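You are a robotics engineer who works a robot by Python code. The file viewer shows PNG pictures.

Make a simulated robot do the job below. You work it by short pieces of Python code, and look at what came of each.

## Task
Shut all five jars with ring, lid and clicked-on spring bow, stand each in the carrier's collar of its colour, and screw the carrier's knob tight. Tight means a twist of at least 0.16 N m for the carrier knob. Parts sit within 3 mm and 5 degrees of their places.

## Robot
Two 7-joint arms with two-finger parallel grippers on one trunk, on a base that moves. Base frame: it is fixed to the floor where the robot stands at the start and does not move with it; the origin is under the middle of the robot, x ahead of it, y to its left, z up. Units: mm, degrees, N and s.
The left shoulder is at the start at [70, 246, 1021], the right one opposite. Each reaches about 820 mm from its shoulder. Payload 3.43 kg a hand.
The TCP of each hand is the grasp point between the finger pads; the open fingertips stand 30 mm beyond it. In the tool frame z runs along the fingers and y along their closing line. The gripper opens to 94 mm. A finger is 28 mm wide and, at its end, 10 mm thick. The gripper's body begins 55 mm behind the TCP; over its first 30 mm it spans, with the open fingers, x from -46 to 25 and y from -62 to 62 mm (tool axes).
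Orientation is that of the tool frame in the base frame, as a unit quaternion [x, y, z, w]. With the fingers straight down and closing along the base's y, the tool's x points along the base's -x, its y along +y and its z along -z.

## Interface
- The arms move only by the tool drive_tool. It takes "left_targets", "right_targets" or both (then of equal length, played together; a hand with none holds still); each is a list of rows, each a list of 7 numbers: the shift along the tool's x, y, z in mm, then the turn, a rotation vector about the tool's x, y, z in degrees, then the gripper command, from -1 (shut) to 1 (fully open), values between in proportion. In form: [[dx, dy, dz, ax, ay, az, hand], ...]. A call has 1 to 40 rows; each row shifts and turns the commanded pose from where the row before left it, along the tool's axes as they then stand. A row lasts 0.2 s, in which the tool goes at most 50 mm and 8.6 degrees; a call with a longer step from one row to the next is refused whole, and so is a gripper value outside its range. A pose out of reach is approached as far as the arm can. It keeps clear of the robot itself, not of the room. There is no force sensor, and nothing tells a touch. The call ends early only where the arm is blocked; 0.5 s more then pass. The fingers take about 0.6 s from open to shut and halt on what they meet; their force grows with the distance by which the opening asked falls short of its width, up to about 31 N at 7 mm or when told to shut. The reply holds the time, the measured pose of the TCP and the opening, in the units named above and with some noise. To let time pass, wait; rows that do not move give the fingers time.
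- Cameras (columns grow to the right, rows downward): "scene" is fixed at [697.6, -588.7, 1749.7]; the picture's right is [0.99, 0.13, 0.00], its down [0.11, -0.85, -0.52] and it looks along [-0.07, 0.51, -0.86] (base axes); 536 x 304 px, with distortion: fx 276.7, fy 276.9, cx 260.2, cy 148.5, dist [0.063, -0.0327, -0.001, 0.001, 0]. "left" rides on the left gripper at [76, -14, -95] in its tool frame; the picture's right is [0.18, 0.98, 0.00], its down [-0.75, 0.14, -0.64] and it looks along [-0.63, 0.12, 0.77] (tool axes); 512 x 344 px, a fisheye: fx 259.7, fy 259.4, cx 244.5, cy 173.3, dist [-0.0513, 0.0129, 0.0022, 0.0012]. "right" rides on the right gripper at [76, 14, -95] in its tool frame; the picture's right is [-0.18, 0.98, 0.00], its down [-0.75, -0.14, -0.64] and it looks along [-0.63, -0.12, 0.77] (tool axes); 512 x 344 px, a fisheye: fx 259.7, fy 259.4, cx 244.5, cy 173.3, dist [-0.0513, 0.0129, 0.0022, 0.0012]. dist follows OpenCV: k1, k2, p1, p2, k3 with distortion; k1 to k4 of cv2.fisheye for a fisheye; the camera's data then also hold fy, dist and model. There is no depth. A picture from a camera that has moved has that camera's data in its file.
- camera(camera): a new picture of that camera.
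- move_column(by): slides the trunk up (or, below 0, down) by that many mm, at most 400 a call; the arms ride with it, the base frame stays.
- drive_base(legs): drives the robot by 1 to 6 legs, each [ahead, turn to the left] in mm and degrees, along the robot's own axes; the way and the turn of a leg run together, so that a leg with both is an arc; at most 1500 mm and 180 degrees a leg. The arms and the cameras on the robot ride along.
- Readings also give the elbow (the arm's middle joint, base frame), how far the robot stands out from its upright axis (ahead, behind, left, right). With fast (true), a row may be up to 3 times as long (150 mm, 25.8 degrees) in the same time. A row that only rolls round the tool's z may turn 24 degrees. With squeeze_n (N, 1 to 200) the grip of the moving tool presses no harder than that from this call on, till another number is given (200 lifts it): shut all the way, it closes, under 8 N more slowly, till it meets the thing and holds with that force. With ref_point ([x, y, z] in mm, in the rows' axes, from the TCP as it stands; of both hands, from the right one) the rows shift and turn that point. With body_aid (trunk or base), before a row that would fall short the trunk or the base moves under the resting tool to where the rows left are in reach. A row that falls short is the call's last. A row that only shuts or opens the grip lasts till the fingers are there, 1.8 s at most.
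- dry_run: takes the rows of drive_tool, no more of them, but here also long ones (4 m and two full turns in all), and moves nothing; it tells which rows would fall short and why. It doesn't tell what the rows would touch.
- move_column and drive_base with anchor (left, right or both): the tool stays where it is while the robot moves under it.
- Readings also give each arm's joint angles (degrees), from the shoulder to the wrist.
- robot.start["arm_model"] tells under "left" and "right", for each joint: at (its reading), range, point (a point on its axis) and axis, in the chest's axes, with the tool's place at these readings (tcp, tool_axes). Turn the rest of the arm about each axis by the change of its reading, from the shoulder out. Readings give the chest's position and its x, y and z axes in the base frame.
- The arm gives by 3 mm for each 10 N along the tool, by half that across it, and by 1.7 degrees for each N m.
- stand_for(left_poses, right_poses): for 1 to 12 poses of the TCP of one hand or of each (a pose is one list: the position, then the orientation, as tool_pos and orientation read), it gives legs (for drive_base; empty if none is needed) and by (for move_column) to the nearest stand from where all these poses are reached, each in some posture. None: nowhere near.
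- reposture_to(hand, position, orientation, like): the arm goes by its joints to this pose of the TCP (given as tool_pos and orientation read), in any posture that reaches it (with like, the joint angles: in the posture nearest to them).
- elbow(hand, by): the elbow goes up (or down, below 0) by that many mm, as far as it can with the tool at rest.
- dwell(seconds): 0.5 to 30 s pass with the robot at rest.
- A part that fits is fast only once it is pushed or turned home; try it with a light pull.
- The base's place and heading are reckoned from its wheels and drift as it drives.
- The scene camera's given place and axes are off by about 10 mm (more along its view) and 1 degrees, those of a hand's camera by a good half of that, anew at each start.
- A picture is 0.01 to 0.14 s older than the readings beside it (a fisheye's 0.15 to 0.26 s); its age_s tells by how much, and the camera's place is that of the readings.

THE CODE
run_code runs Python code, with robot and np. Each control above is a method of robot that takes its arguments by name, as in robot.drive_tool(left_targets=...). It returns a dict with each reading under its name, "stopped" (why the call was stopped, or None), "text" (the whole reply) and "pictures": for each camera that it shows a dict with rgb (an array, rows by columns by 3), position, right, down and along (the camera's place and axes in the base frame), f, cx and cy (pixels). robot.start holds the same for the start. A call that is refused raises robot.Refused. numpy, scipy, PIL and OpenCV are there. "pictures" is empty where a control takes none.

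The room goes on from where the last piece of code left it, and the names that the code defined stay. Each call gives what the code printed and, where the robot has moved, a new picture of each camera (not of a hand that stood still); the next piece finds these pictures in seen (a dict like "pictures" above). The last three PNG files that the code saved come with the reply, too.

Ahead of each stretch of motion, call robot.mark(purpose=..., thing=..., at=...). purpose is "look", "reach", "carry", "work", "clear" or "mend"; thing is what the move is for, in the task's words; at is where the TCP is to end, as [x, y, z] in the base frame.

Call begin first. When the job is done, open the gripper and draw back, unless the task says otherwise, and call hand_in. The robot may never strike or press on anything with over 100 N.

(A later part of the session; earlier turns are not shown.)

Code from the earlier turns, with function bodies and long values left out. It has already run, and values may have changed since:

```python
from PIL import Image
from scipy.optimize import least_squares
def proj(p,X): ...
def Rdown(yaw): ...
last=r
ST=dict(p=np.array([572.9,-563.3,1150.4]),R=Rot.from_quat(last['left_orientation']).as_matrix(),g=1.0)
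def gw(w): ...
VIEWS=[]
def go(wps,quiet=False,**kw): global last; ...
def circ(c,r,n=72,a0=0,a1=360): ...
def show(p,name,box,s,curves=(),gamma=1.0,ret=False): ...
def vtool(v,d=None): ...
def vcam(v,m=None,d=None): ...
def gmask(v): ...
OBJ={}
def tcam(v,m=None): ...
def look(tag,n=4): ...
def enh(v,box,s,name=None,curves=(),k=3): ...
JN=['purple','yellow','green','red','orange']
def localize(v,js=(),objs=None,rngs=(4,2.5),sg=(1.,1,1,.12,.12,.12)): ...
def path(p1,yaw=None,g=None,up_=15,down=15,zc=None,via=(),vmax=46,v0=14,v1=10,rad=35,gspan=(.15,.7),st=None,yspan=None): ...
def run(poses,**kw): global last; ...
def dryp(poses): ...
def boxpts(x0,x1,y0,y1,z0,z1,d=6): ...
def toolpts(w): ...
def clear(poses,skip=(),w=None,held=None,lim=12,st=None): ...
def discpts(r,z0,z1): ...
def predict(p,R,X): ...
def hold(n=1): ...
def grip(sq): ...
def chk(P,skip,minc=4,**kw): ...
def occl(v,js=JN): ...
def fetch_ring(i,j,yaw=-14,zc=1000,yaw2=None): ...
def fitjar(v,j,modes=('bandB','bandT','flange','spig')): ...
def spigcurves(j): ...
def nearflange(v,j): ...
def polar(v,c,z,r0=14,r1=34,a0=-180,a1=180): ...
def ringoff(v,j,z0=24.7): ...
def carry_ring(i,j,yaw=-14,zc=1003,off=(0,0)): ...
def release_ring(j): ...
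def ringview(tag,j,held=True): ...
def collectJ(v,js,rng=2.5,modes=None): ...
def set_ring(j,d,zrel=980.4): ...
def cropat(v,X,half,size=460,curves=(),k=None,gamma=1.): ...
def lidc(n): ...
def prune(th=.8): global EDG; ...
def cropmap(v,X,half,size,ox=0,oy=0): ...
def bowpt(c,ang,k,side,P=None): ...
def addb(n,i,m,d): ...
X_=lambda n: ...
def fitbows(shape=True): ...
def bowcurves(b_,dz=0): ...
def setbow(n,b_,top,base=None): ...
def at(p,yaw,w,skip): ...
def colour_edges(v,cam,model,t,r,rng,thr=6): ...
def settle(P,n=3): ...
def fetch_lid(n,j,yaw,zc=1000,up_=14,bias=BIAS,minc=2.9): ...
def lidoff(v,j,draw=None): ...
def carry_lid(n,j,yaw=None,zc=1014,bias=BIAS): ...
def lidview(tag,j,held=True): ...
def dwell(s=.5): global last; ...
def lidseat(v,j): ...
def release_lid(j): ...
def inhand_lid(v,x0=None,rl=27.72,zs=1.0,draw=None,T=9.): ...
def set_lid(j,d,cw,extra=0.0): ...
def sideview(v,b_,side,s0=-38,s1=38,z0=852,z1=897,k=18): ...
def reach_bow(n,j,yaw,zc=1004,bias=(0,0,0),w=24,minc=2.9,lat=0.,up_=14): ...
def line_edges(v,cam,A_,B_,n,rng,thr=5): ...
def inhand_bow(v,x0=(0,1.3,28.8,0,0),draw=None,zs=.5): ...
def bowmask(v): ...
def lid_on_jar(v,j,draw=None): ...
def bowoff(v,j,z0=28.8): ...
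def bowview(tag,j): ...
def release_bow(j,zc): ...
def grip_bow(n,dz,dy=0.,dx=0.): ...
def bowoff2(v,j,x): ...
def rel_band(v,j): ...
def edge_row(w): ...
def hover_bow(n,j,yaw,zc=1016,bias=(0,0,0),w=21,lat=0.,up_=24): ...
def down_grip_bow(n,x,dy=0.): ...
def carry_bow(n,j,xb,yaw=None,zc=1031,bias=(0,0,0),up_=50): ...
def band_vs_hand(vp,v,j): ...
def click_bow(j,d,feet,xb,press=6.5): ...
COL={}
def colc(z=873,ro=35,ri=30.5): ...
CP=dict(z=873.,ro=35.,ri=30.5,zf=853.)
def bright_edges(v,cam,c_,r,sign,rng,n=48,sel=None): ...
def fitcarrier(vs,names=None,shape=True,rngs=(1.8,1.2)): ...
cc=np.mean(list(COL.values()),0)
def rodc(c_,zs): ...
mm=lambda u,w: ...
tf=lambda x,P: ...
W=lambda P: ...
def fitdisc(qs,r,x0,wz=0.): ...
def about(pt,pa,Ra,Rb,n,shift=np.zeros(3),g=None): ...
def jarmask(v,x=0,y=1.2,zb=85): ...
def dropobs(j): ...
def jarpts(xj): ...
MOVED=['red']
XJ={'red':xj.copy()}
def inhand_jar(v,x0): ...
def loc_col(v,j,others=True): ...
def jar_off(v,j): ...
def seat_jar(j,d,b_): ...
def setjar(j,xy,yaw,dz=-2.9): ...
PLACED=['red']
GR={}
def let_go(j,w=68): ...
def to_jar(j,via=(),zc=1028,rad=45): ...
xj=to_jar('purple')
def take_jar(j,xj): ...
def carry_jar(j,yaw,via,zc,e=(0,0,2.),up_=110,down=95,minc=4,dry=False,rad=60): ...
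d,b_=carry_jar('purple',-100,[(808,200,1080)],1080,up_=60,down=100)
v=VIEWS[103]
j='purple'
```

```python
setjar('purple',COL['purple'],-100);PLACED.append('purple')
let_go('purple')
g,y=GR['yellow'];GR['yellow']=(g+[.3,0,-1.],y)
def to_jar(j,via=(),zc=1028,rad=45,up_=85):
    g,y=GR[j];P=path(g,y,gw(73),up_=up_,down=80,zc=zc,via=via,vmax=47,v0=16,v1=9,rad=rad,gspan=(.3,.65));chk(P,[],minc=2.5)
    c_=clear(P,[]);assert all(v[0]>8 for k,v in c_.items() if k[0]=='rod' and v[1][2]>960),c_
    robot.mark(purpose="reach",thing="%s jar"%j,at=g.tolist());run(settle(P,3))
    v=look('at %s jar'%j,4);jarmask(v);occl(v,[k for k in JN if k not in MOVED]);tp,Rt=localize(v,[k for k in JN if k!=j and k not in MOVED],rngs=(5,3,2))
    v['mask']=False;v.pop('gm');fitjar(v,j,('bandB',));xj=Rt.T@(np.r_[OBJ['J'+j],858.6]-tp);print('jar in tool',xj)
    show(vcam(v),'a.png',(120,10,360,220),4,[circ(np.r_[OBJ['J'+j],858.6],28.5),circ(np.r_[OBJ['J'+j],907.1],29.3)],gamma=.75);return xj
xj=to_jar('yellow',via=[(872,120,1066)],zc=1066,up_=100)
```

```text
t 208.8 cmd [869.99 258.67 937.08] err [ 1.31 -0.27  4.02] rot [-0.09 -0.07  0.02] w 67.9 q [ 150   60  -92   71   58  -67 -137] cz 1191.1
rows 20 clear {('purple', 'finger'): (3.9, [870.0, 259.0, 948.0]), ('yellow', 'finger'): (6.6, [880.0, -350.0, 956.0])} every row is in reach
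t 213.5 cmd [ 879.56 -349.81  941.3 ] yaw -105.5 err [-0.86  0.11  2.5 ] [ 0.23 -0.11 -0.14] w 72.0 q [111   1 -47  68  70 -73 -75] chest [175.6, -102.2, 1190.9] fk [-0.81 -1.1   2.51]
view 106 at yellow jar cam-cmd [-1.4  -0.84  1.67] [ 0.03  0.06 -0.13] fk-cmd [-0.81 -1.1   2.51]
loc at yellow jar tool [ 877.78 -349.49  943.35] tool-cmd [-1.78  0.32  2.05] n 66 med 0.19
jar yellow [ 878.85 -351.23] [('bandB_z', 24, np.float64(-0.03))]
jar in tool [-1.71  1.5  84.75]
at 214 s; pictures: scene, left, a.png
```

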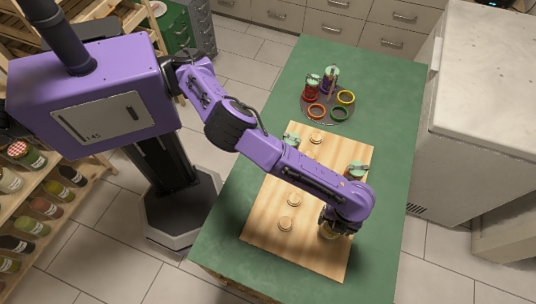

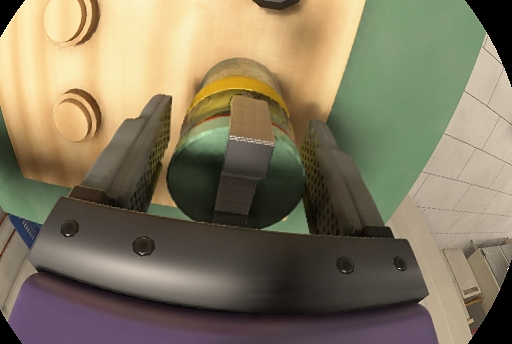

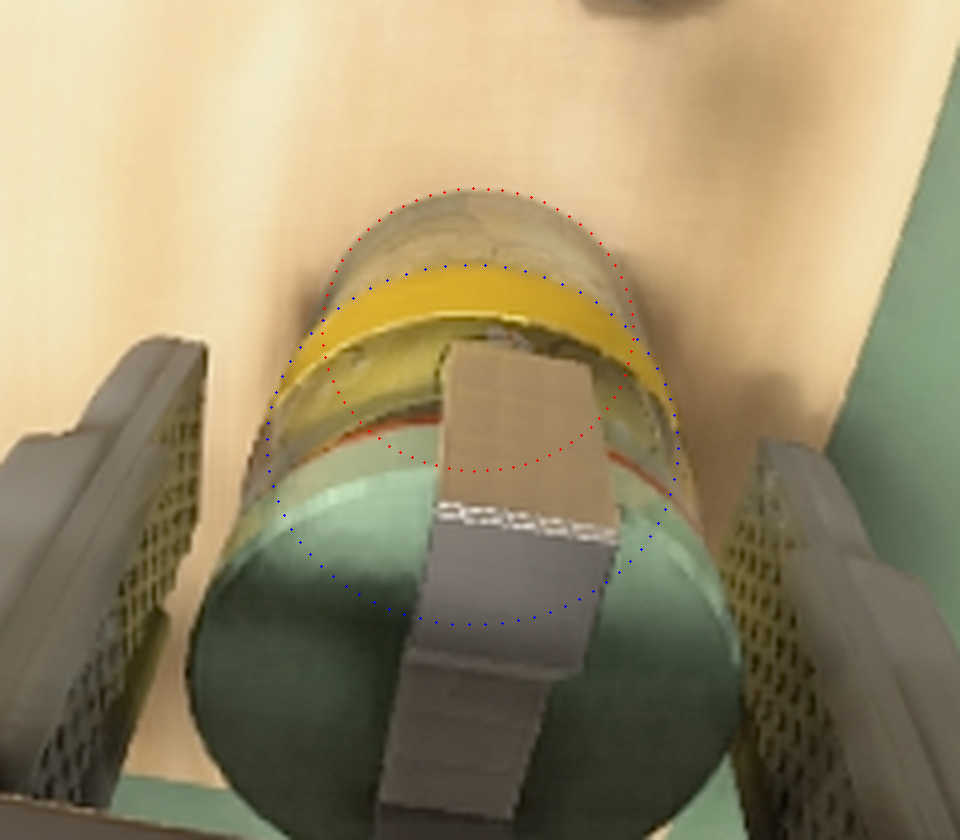

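```python
take_jar('yellow',xj)
d,b_=carry_jar('yellow',-72,[],1078,e=(0,0,2.5),up_=75,down=85,minc=4)
```

```text
t 214.5 cmd [ 879.56 -349.81  941.3 ] yaw -105.5 err [-0.46 -0.09  2.4 ] [ 0.23 -0.11 -0.24] w 56.9 q [111   2 -47  68  70 -73 -75] chest [175.8, -102.2, 1190.9] fk [ 0.05 -1.    2.11]
view 107 yellow jar gripped cam-cmd [-0.94 -1.    1.63] [ 0.06  0.08 -0.13] fk-cmd [ 0.05 -1.    2.11]
loc yellow jar gripped tool [ 878.11 -349.32  943.33] tool-cmd [-1.46  0.49  2.03] n 81 med 0.18
in hand [-1.52  1.33 84.73] 23
rows 20 clear {('colyellow', 'held'): (5.4, [941.0, 207.0, 966.0]), ('rod', 'body'): (10.7, [941.0, 207.0, 966.0])} every row is in reach
t 220.0 cmd [941.4  206.75 966.13] yaw -72.0 err [ 1.7  -0.65  3.87] [ 0.03 -0.16 -0.18] w 56.9 q [138  59 -82  58  61 -77 -93] chest [177.3, -101.2, 1192.2] fk [ 0.86 -0.98  3.71]
view 108 yellow jar over collar cam-cmd [ 0.73 -1.24  2.58] [-0.01 -0.15 -0.  ] fk-cmd [ 0.86 -0.98  3.71]
in hand [-1.4   1.35 84.73] 24 was [-1.52  1.33 84.73]
tool [941.23 206.1  969.07] tool-cmd [-0.18 -0.65  2.95] [('orange', 'ro', 21, np.float64(0.24)), ('orange', 'ri', 20, np.float64(-0.05)), ('yellow', 'ro', 33, np.float64(0.23)), ('yellow', 'ri', 31, np.float64(-0.09))]
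base [943.18 205.21 884.35] correction [-0.04  0.52]
at 220 s; pictures: scene, left, a.png
```

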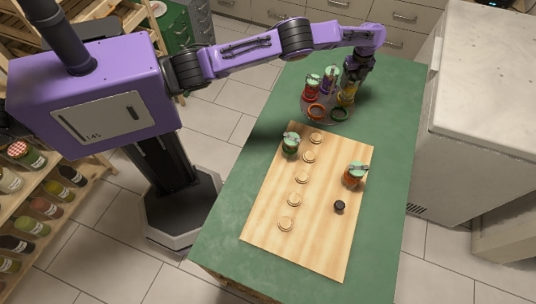

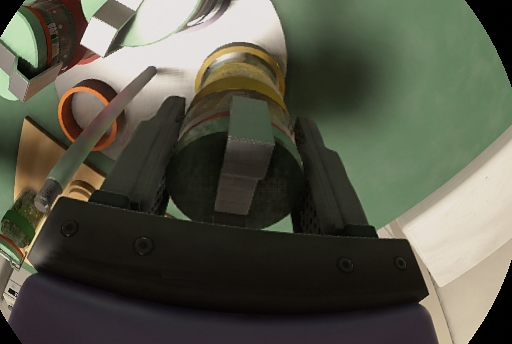

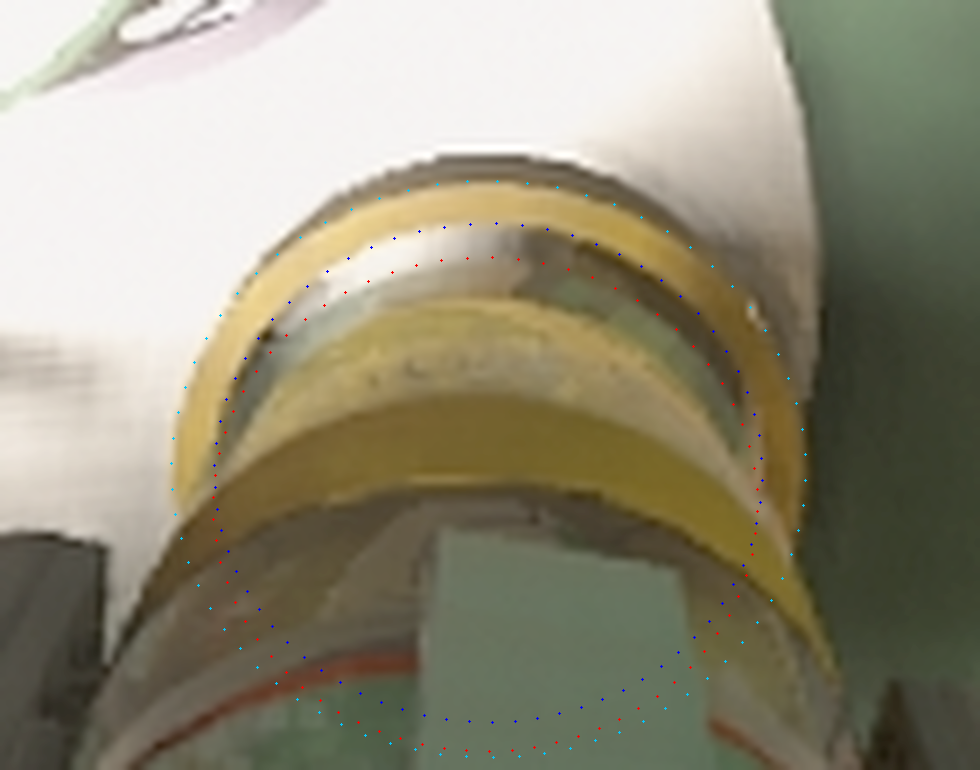

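```python
res=seat_jar('yellow',d,b_)
```

```text
t 221.2 cmd [941.37 207.27 951.78] err [ 1.23 -1.47  4.02] rot [-0.   -0.   -0.18] w 56.9 q [137  61 -80  58  60 -75 -94] cz 1192.2
view 109 yellow jar entering cam-cmd [ 0.15 -0.44  2.94] [-0.06 -0.07  0.02] fk-cmd [ 1.81 -0.68  4.8 ]
in hand [-1.48  1.25 84.73] 23 was [-1.52  1.33 84.73]
tool [940.83 206.66 955.77] tool-cmd [-0.53 -0.61  3.99] [('orange', 'ro', 20, np.float64(0.17)), ('orange', 'ri', 20, np.float64(-0.09)), ('yellow', 'ro', 33, np.float64(0.03))]
base [942.51 205.59 871.04] correction [0.63 0.13]
t 222.9 cmd [941.81 207.36 935.23] err [ 1.29 -1.46  4.47] rot [ 0.07  0.09 -0.34] w 56.9 q [135  62 -78  57  59 -74 -94] cz 1192.3
view 110 yellow jar down cam-cmd [ 0.47 -1.65  6.1 ] [ 0.07 -0.04 -0.06] fk-cmd [ 1.11 -1.43  5.75]
in hand [-1.45  1.33 84.73] 24 was [-1.52  1.33 84.73]
tool [941.14 206.36 939.84] tool-cmd [-0.66 -1.    4.61] [('orange', 'ro', 20, np.float64(0.16)), ('orange', 'ri', 20, np.float64(-0.1)), ('yellow', 'ro', 20, np.float64(0.05))]
base [942.84 205.52 855.11] correction [0.3  0.21]
at 223 s; pictures: scene, left, a.png
```

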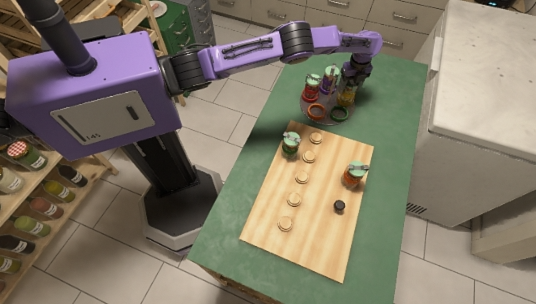

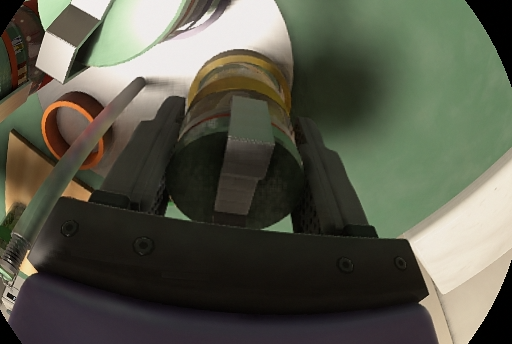

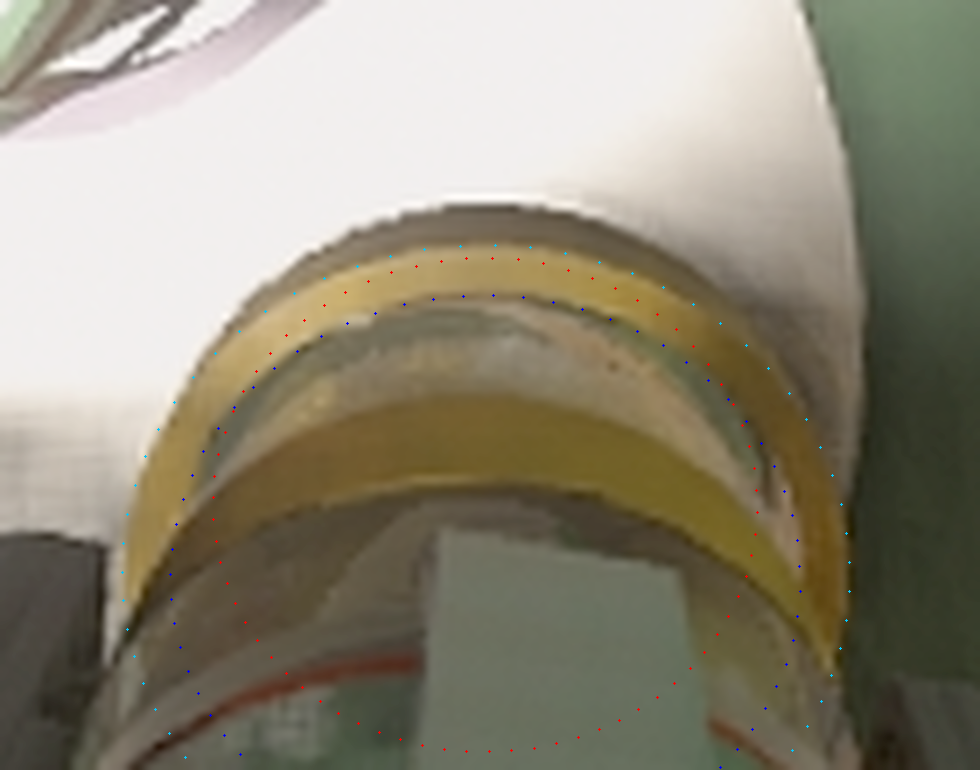

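```python
setjar('yellow',COL['yellow'],-72);PLACED.append('yellow')
s=dict(ST);s['g']=gw(68);g,y=GR['orange'];P=path(g,y,gw(73),up_=85,down=80,zc=1028,vmax=47,v0=16,v1=9,rad=45,gspan=(.3,.65),st=s);c_=clear(P,[],st=s);print(len(P),c_)
assert min(v[0] for v in c_.values())>2.5
let_go('yellow')
xj=to_jar('orange')
```

```text
16 {('yellow', 'finger'): (3.7, [942.0, 207.0, 946.0]), ('rod', 'body'): (8.2, [942.0, 207.0, 956.0]), ('rod', 'finger'): (9.7, [942.0, 187.0, 1023.0]), ('orange', 'finger'): (5.9, [944.0, -165.0, 995.0])}
t 223.4 cmd [941.81 207.36 935.23] err [ 0.69 -1.66  4.27] rot [ 0.23  0.12 -0.18] w 67.9 q [135  63 -77  57  59 -74 -94] cz 1192.3
rows 16 clear {('yellow', 'finger'): (3.7, [942.0, 207.0, 946.0]), ('rod', 'body'): (8.2, [942.0, 207.0, 956.0]), ('rod', 'finger'): (9.7, [942.0, 187.0, 1023.0]), ('orange', 'finger'): (5.9, [944.0, -165.0, 995.0])} every row is in reach
t 227.3 cmd [ 943.86 -167.78  942.3 ] yaw 5.4 err [-0.36 -1.22  2.8 ] [ 0.23 -0.1  -0.05] w 72.0 q [111  16 -58  74  76 -73  12] chest [175.9, -100.6, 1191.4] fk [-0.79 -0.2   3.33]
view 111 at orange jar cam-cmd [-0.13 -1.26  2.92] [ 0.24 -0.25 -0.01] fk-cmd [-0.79 -0.2   3.33]
loc at orange jar tool [ 943.4  -168.88  945.64] tool-cmd [-0.46 -1.1   3.34] n 36 med 0.14
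jar orange [ 945.5  -167.76] [('bandB_z', 24, np.float64(-0.01))]
jar in tool [-1.91  0.56 87.05]
at 227 s; pictures: scene, left, a.png
```

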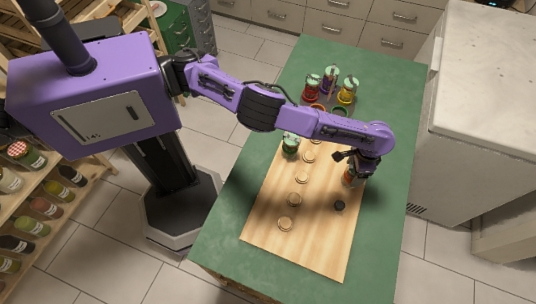

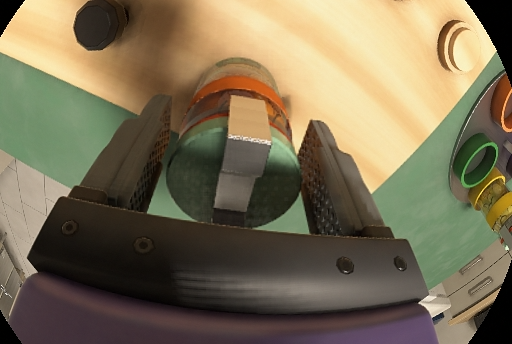

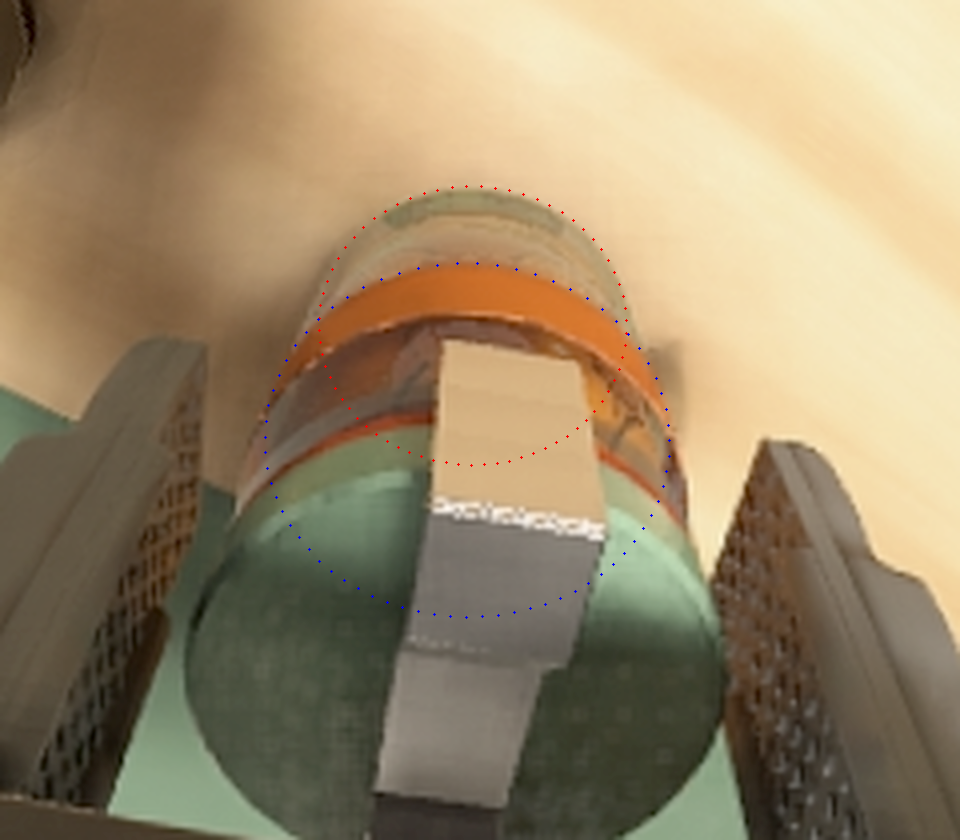

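```python
take_jar('orange',xj)
d,b_=carry_jar('orange',-36,[],988,e=(0,-.3,2.8),up_=22,down=12,minc=4)
```

```text
t 228.8 cmd [ 943.86 -167.78  942.3 ] yaw 5.4 err [-0.26 -2.02  3.8 ] [ 0.35 -0.1  -0.16] w 57.7 q [111  16 -58  74  76 -73  12] chest [175.8, -100.9, 1191.3] fk [-0.86 -1.29  3.12]
view 112 orange jar gripped cam-cmd [-0.69 -2.68  2.85] [ 0.38 -0.31 -0.12] fk-cmd [-0.86 -1.29  3.12]
loc orange jar gripped tool [ 943.29 -170.13  945.45] tool-cmd [-0.57 -2.35  3.15] n 37 med 0.12
in hand [-2.12  1.37 86.85] 25
rows 11 clear {('colorange', 'held'): (5.1, [824.0, 121.0, 968.0])} every row is in reach
t 231.7 cmd [824.22 120.96 967.95] yaw -36.0 err [ 0.88 -0.06  2.55] [ 0.07 -0.14 -0.  ] w 57.7 q [133  32 -82 104  74 -63 -80] chest [176.3, -100.6, 1191.8] fk [0.57 0.45 2.93]
view 113 orange jar over collar cam-cmd [0.77 0.41 2.64] [-0.09 -0.11  0.06] fk-cmd [0.57 0.45 2.93]
in hand [-2.21  1.09 86.85] 25 was [-2.12  1.37 86.85]
tool [824.67 121.39 971.01] tool-cmd [0.45 0.43 3.07] [('orange', 'ro', 32, np.float64(0.15)), ('orange', 'ri', 27, np.float64(-0.06))]
base [827.29 120.96 884.17] correction [-0.55 -0.45]
at 232 s; pictures: scene, left, a.png
```

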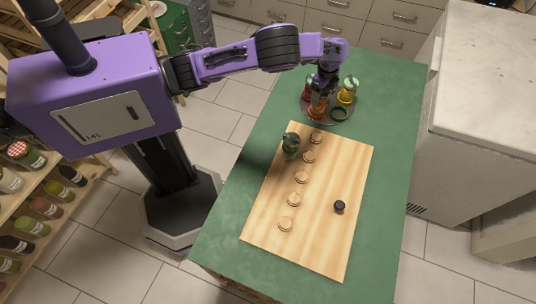

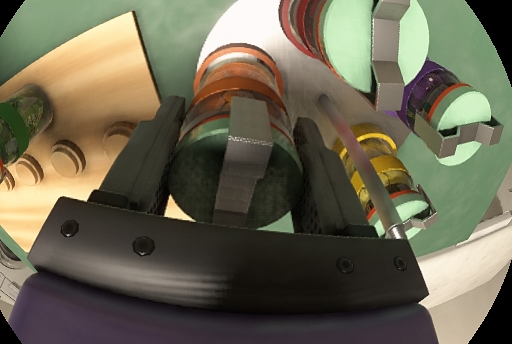

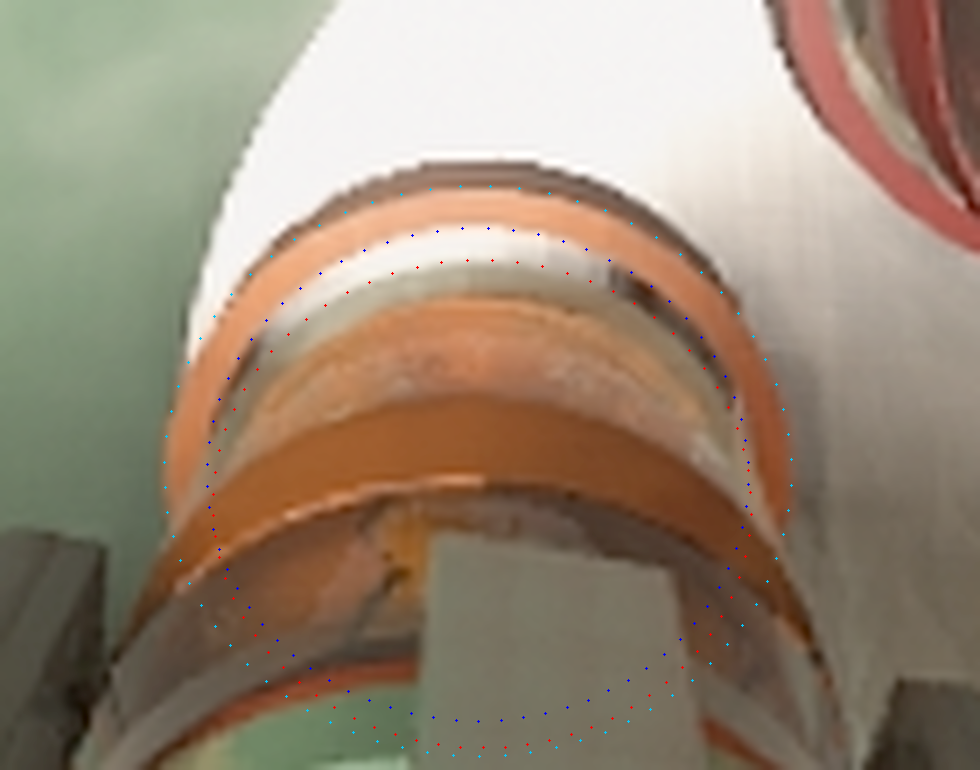

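```python
v=VIEWS[113];tp,Rt=vtool(v);print('rod top in tool',Rt.T@(np.r_[cc,1013]-tp))
show(vcam(v),'b.png',(280,60,460,280),4,[np.vstack([circ(np.r_[cc,z],5,16) for z in(856,900,940,970,1000)]),circ(np.r_[cc,1013],4,16)],gamma=.75)
res=seat_jar('orange',d,b_)
```

```text
rod top in tool [ -1.93  76.43 -41.89]
t 233.8 cmd [823.67 120.51 953.77] err [ 0.23 -1.31  2.43] rot [ 0.07 -0.14  0.25] w 57.7 q [132  33 -80 104  74 -61 -81] cz 1191.8
view 114 orange jar entering cam-cmd [ 0.04 -1.19  1.76] [ 0.02 -0.19  0.2 ] fk-cmd [0.27 0.38 2.83]
in hand [-2.19  1.08 86.85] 25 was [-2.12  1.37 86.85]
tool [823.8  120.5  956.31] tool-cmd [ 0.13 -0.01  2.54] [('orange', 'ro', 32, np.float64(0.08))]
base [826.46 120.18 869.48] correction [0.28 0.34]
t 235.1 cmd [823.87 120.75 938.8 ] err [-0.17 -0.65  3.8 ] rot [ 0.18 -0.18  0.25] w 57.7 q [132  35 -78 104  74 -59 -82] cz 1191.8
view 115 orange jar down cam-cmd [ 0.91 -0.93  3.82] [ 0.06 -0.28  0.23] fk-cmd [-0.35 -0.16  3.68]
in hand [-2.23  1.11 86.85] 24 was [-2.12  1.37 86.85]
tool [823.23 120.6  942.85] tool-cmd [-0.64 -0.15  4.05] [('orange', 'ro', 19, np.float64(0.08))]
base [826.04 120.38 856.01] correction [0.7  0.13]
at 235 s; pictures: scene, left, b.png, a.png
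```

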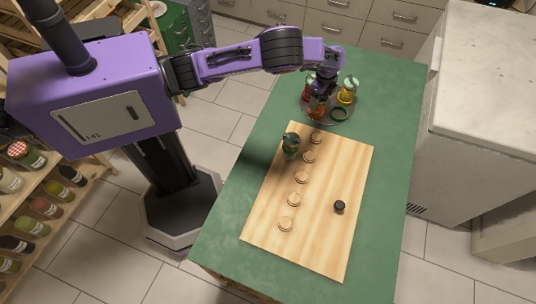

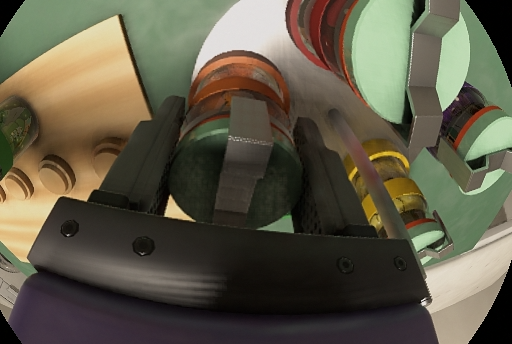

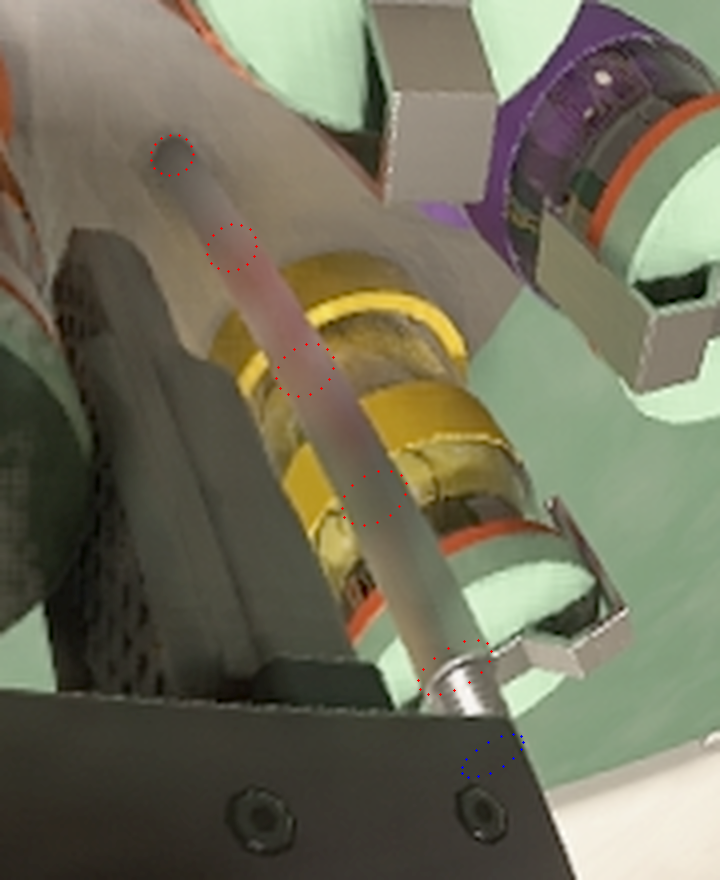

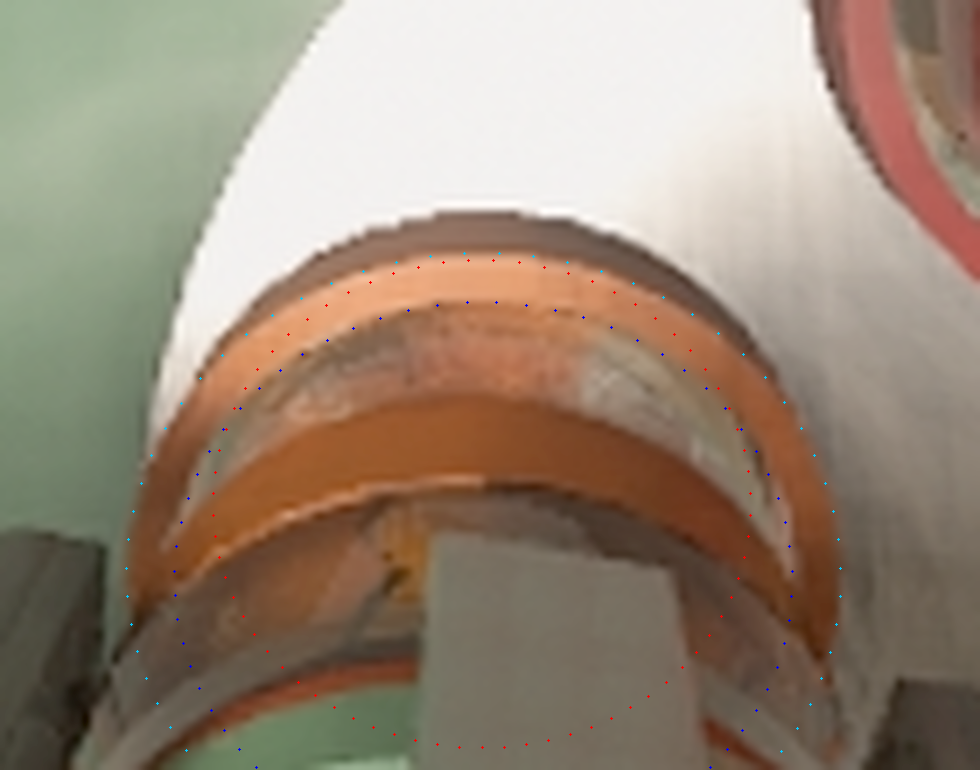

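```python
setjar('orange',COL['orange'],-36);PLACED.append('orange')
s=dict(ST);s['g']=gw(68);g,y=GR['green'];GR['green']=(g+[.7,0,-1],y);g,y=GR['green'];P=path(g,y,gw(73),up_=85,down=80,zc=1028,vmax=47,v0=16,v1=9,rad=45,gspan=(.3,.65),st=s);c_=clear(P,[],st=s);print(len(P),c_)
assert min(v[0] for v in c_.values())>2.5
let_go('orange')
xj=to_jar('green')
```

```text
10 {('orange', 'finger'): (3.0, [824.0, 121.0, 950.0]), ('rod', 'body'): (10.4, [824.0, 121.0, 950.0]), ('green', 'finger'): (6.8, [731.0, -83.0, 949.0])}
t 235.7 cmd [823.87 120.75 938.8 ] err [-0.07 -0.75  3.8 ] rot [ 0.18 -0.18  0.25] w 67.7 q [132  35 -78 104  74 -58 -82] cz 1191.8
rows 10 clear {('orange', 'finger'): (3.0, [824.0, 121.0, 950.0]), ('rod', 'body'): (10.4, [824.0, 121.0, 950.0]), ('green', 'finger'): (6.8, [731.0, -83.0, 949.0])} every row is in reach
t 238.4 cmd [730.76 -83.09 941.3 ] yaw -21.9 err [0.44 0.19 2.3 ] [ 0.36  0.05 -0.3 ] w 72.5 q [127  -4 -59 132  88 -55 -56] chest [175.8, -100.7, 1191.1] fk [-0.58  0.91  2.77]
view 116 at green jar cam-cmd [-0.92  0.38  3.66] [ 0.41 -0.12 -0.29] fk-cmd [-0.58  0.91  2.77]
loc at green jar tool [731.15 -82.79 944.67] tool-cmd [0.4  0.3  3.37] n 29 med 0.13
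jar green [732.65 -82.72] [('bandB_z', 24, np.float64(0.01))]
jar in tool [-1.5   0.1  86.07]
at 238 s; pictures: scene, left, a.png
```

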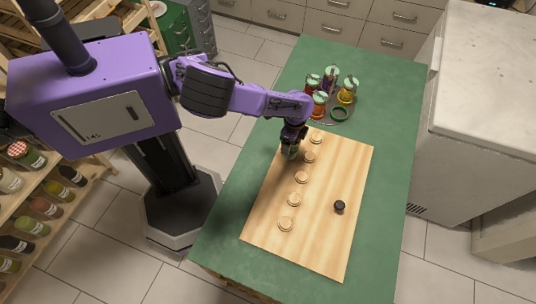

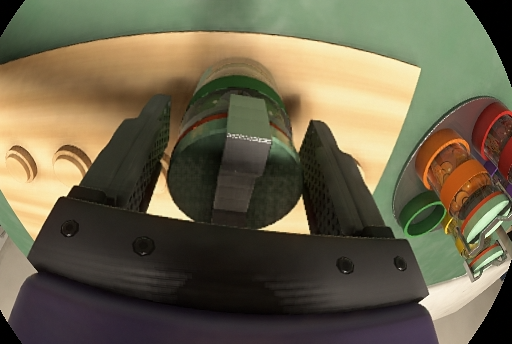

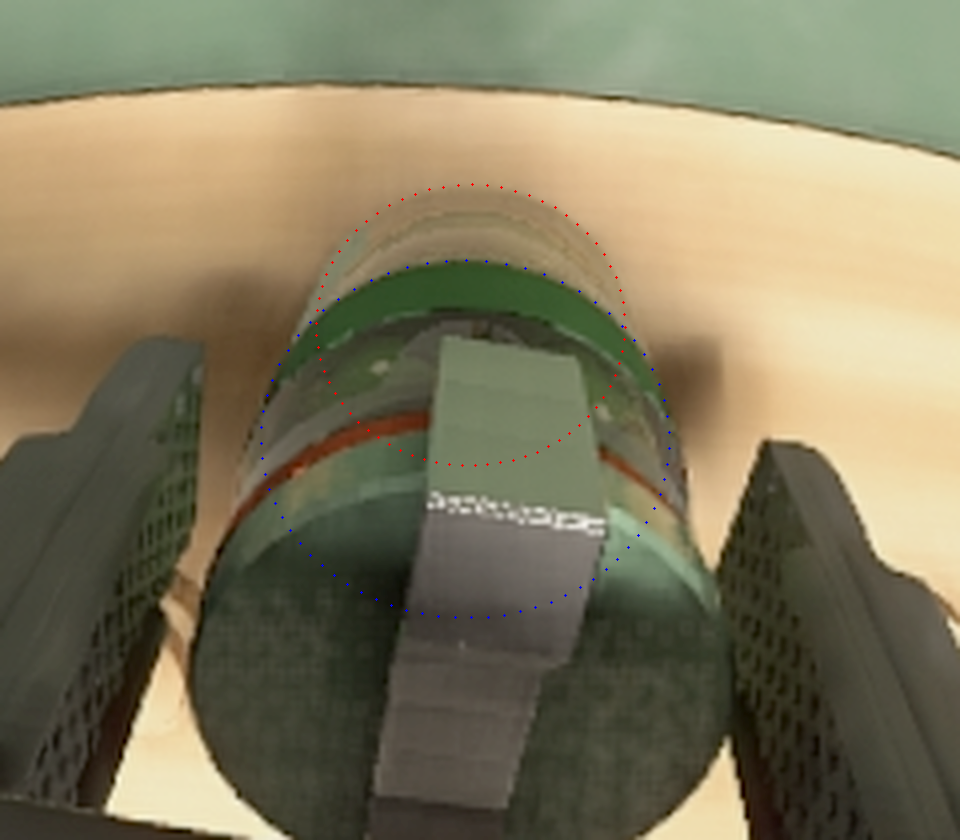

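```python
take_jar('green',xj)
xj=XJ['green'];R=Rdown(36);tgt=np.r_[COL['green'],875.9+8]-R@xj-[0,-.3,2.8]
for via in([(925,45,988)],[(915,50,988)],[(935,50,988)]):
    P=path(tgt,36,None,up_=22,down=12,zc=988,via=via,vmax=45,rad=45,v0=10,v1=8,yspan=(22,-70));print(via,len(P),clear(P,[],w=57,held=jarpts(xj),lim=20),dryp(P))
```

```text
t 238.9 cmd [730.35 -84.11 940.73] err [0.15 0.61 3.97] rot [ 0.38  0.16 -0.16] w 72.5 q [127  -4 -59 132  88 -55 -56] cz 1191.1
t 240.1 cmd [730.35 -84.11 940.73] yaw -21.9 err [-0.15  0.31  3.97] [ 0.45 -0.09 -0.16] w 56.4 q [127  -5 -59 132  88 -55 -56] chest [175.8, -100.6, 1191.1] fk [0.11 1.08 3.55]
view 117 green jar gripped cam-cmd [ 0.3  -1.18  3.14] [ 0.38 -0.05 -0.16] fk-cmd [0.11 1.08 3.55]
loc green jar gripped tool [730.33 -84.73 944.64] tool-cmd [-0.02 -0.62  3.91] n 45 med 0.24
in hand [-1.4   1.25 86.04] 24
[(925, 45, 988)] 12 {('colgreen', 'held'): (5.1, [916.0, 119.0, 967.0]), ('rod', 'body'): (13.4, [916.0, 119.0, 967.0])} every row is in reach
[(915, 50, 988)] 12 {('colgreen', 'held'): (5.1, [916.0, 119.0, 967.0]), ('rod', 'body'): (13.4, [916.0, 119.0, 967.0])} every row is in reach
[(935, 50, 988)] 12 {('colgreen', 'held'): (5.1, [916.0, 119.0, 967.0]), ('rod', 'body'): (13.4, [916.0, 119.0, 967.0])} every row is in reach
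at 240 s; pictures: scene, left
```

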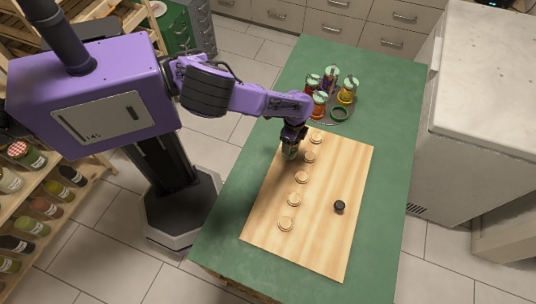

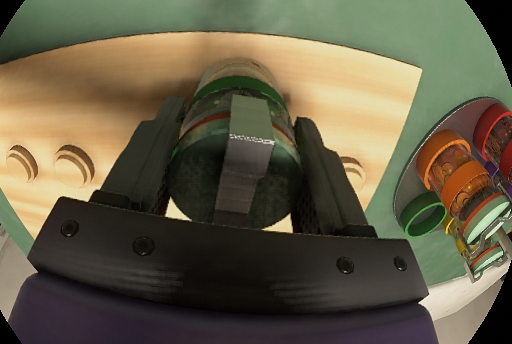

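```python
P=path(tgt,36,None,up_=22,down=12,zc=988,via=[(915,50,988)],vmax=42,rad=45,v0=10,v1=8,yspan=(22,-70));chk(P,[],w=57,held=jarpts(xj),minc=4)
robot.mark(purpose="carry",thing="green jar to the green collar",at=[*tgt[:2],941.]);run(settle(P,3))
v=look('green jar over collar',4);d,b_=jar_off(v,'green')
```

```text
rows 12 clear {('colgreen', 'held'): (5.1, [916.0, 119.0, 967.0])} every row is in reach
t 243.1 cmd [915.65 119.04 967.14] yaw 36.0 err [ 0.05 -0.24  2.06] [ 0.07  0.14 -0.25] w 56.4 q [122  41 -78  80  79 -76   8] chest [176.3, -100.5, 1191.0] fk [-0.04  0.1   3.15]
view 118 green jar over collar cam-cmd [-0.66  0.35  3.54] [ 0.1   0.12 -0.11] fk-cmd [-0.04  0.1   3.15]
in hand [-1.35  1.25 86.04] 23 was [-1.4   1.25 86.04]
tool [917.7  119.93 970.38] tool-cmd [2.05 0.89 3.24] [('green', 'ro', 26, np.float64(0.28)), ('green', 'ri', 30, np.float64(-0.12))]
base [917.87 121.88 884.34] correction [-1.82 -1.3 ]
at 243 s; pictures: scene, left, a.png
```

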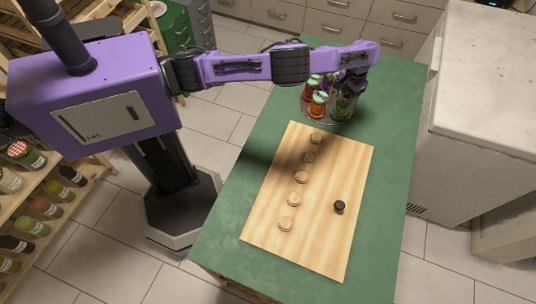

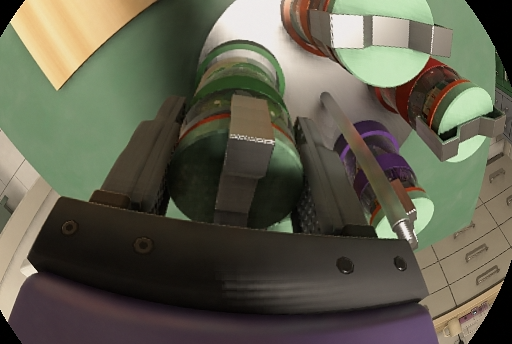

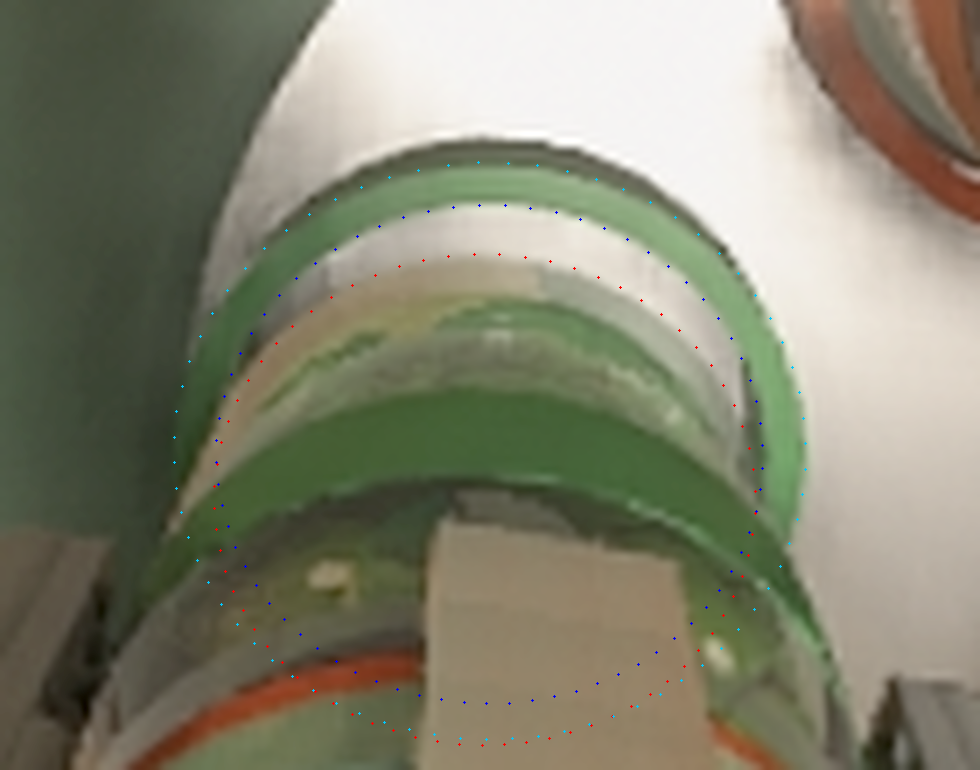

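```python
def base_fit(v,x):
    cam=tcam(v);c_=np.array(x[:2],float);r=28.2;t=np.radians(np.linspace(-62,62,50))
    mk=lambda c_:(lambda t,r:np.c_[c_[0]+r*np.cos(t),c_[1]+r*np.sin(t),x[2]+0*t])
    for rng in(1.8,1.3):
        o=colour_edges(v,cam,mk(c_),t,r,rng,thr=5)
        g=least_squares(lambda c_:np.sum((proj(cam,mk(c_)(o[:,0],r))-o[:,1:3])*o[:,3:5],1),c_,loss='cauchy',f_scale=.3);c_=g.x
    return c_,len(o),np.median(np.abs(g.fun)).round(2),mk(c_)(t,r)
for i,j in((98,'red'),(103,'purple'),(108,'yellow'),(113,'orange'),(118,'green')):
    x=inhand_jar(VIEWS[i],XJ[j])[0];c_,n,m,crv=base_fit(VIEWS[i],x);print(j,x,c_-x[:2],n,m)
w=dict(tcam(VIEWS[118]));show(w,'a.png',(190,40,290,100),10,[crv],gamma=1.2)
enh(VIEWS[118],(190,40,290,100),10,'b.png',k=3)
```

```text
red [-2.15  1.21 85.51] [0.19 0.01] 49 0.16
purple [-0.69  1.28 84.88] [0.03 0.12] 47 0.16
yellow [-1.4   1.35 84.73] [0.   0.09] 47 0.14
orange [-2.21  1.09 86.85] [0.18 0.02] 47 0.19
green [-1.35  1.25 86.04] [ 0.09 -0.37] 49 0.21
at 243 s; pictures: a.png, b.png
```

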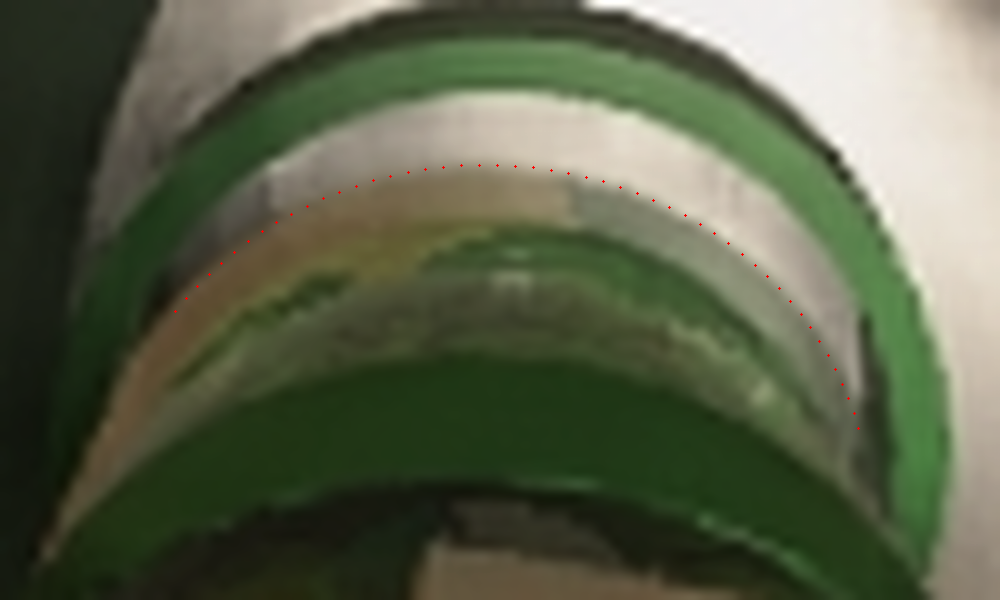

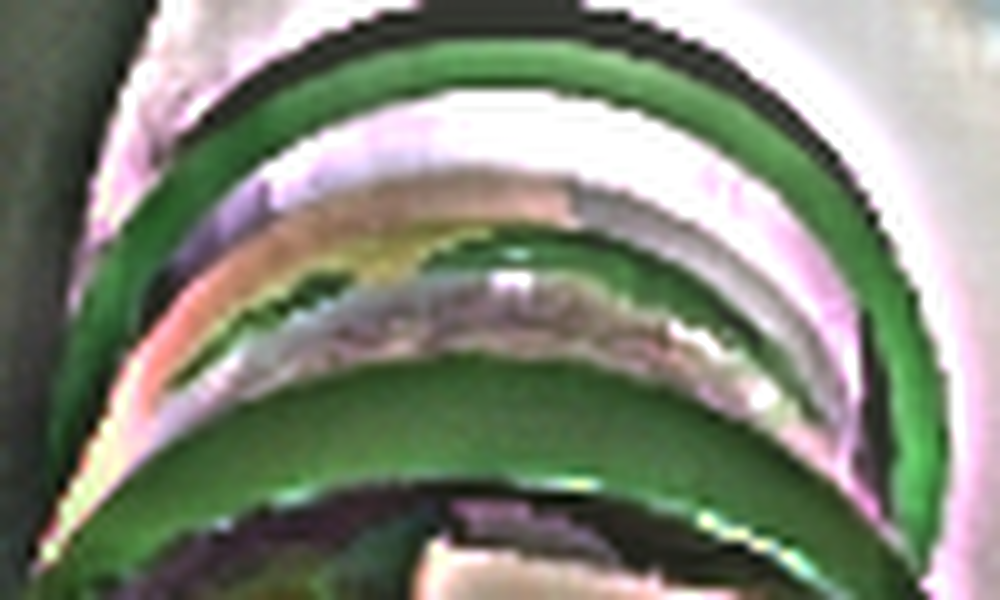

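```python
res=seat_jar('green',d+(ST['R']@[0,.35,0])[:2],b_)
```

```text
t 244.6 cmd [913.62 118.03 952.8 ] err [ 1.58 -0.13  3.5 ] rot [-0.07  0.22 -0.25] w 56.4 q [121  41 -76  80  78 -74   8] cz 1190.6
view 119 green jar entering cam-cmd [-0.43 -0.43  3.64] [ 0.15  0.11 -0.09] fk-cmd [ 1.05 -1.09  3.02]
in hand [-1.36  1.27 86.04] 24 was [-1.4   1.25 86.04]
tool [914.75 118.49 956.77] tool-cmd [1.13 0.46 3.97] [('green', 'ro', 26, np.float64(0.02))]
base [914.87 120.38 870.73] correction [1.18 0.2 ]
t 246.2 cmd [914.32 118.17 936.57] err [0.08 0.93 5.13] rot [ 0.22  0.07 -0.25] w 56.4 q [119  42 -74  80  78 -72   7] cz 1190.7
view 120 green jar down cam-cmd [-0.47 -1.34  4.58] [ 0.18  0.03 -0.12] fk-cmd [-0.04 -0.84  3.94]
in hand [-1.34  1.23 86.04] 24 was [-1.4   1.25 86.04]
tool [915.44 117.96 941.79] tool-cmd [ 1.13 -0.21  5.21] [('green', 'ro', 17, np.float64(0.02))]
base [915.74 120.04 855.75] correction [0.31 0.54]
at 246 s; pictures: scene, left, a.png
```

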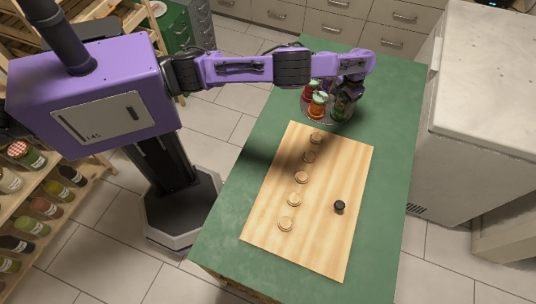

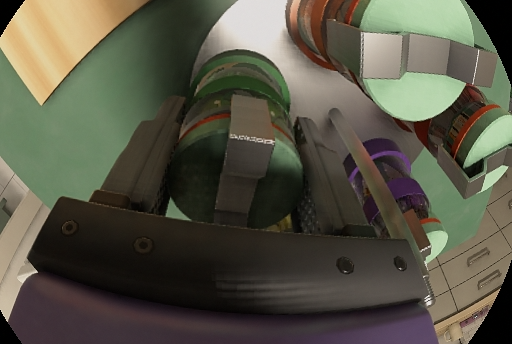

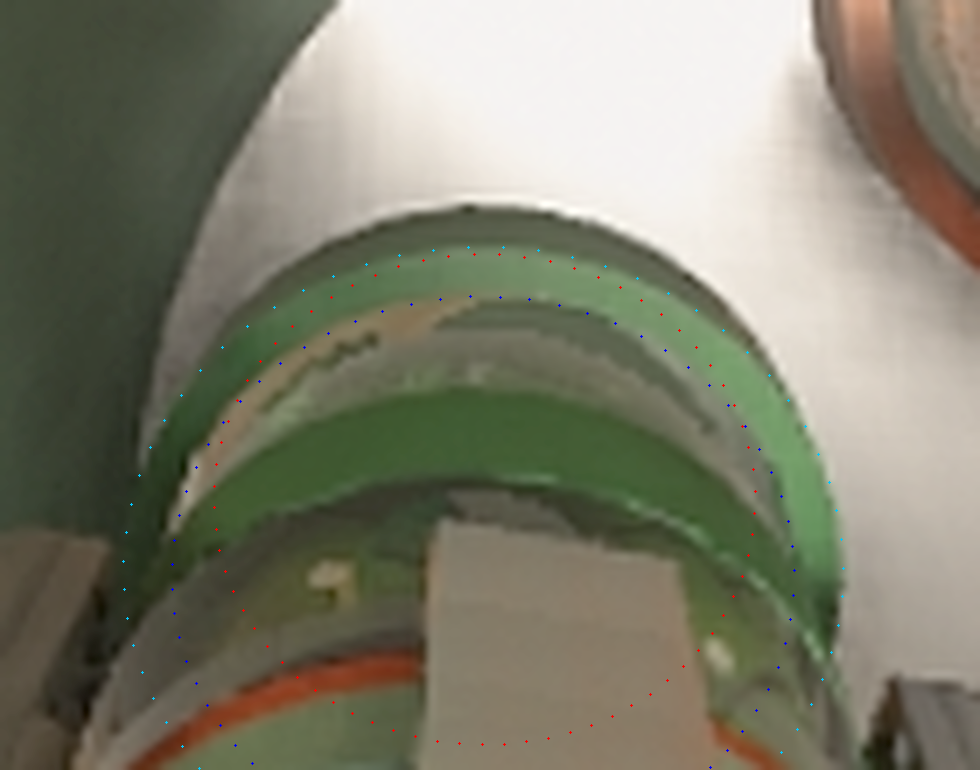

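```python
setjar('green',COL['green'],36);PLACED.append('green')
K=np.array([902.5,-274,880.])
cand=[]
for i,v in enumerate(VIEWS):
    if v['model']!='fisheye' or i<10:continue
    cam=vcam(v);q=proj(cam,K)[0];dv=K-cam['position'];dist=np.linalg.norm(dv)
    if 15<q[0]<497 and 15<q[1]<330 and dv@cam['along']>0 and not gmask(v)[int(q[1]),int(q[0])] and dist<330:cand.append((i,round(dist),round(np.degrees(np.arcsin(-dv[2]/dist))),round(np.degrees(np.arctan2(-dv[1],-dv[0]))),'d' in v))
print(cand)
sel=[13,20,56,57,72,75,77,111,112]
ims=[cropat(VIEWS[i],K,32,size=480,gamma=.55) for i in sel]
Image.fromarray(np.vstack([np.hstack(ims[k:k+3]) for k in(0,3,6)])).save('a.png')
ims=[cropat(VIEWS[i],np.r_[cc,1005],16,size=480,gamma=.8) for i in(108,109,110,113,118,119)]
Image.fromarray(np.vstack([np.hstack(ims[k:k+3]) for k in(0,3)])).save('b.png')
```

```text
[(13, 233, 60, -142, True), (14, 230, 59, -143, True), (15, 227, 59, -143, True), (16, 226, 59, -143, True), (17, 226, 59, -143, True), (18, 225, 59, -143, True), (20, 232, 60, 103, True), (21, 225, 59, 103, True), (22, 225, 59, 103, True), (32, 324, 41, 92, True), (33, 318, 40, 92, True), (37, 285, 24, 136, True), (41, 255, 26, 159, True), (56, 162, 52, 158, True), (57, 159, 52, 158, False), (64, 227, 38, 122, True), (65, 219, 35, 123, False), (75, 227, 38, 120, True), (93, 322, 43, 93, True), (94, 319, 43, 93, True), (95, 312, 41, 93, True), (96, 315, 42, 93, True), (111, 184, 59, 107, True), (112, 183, 60, 107, True)]
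at 246 s; pictures: a.png, b.png
```

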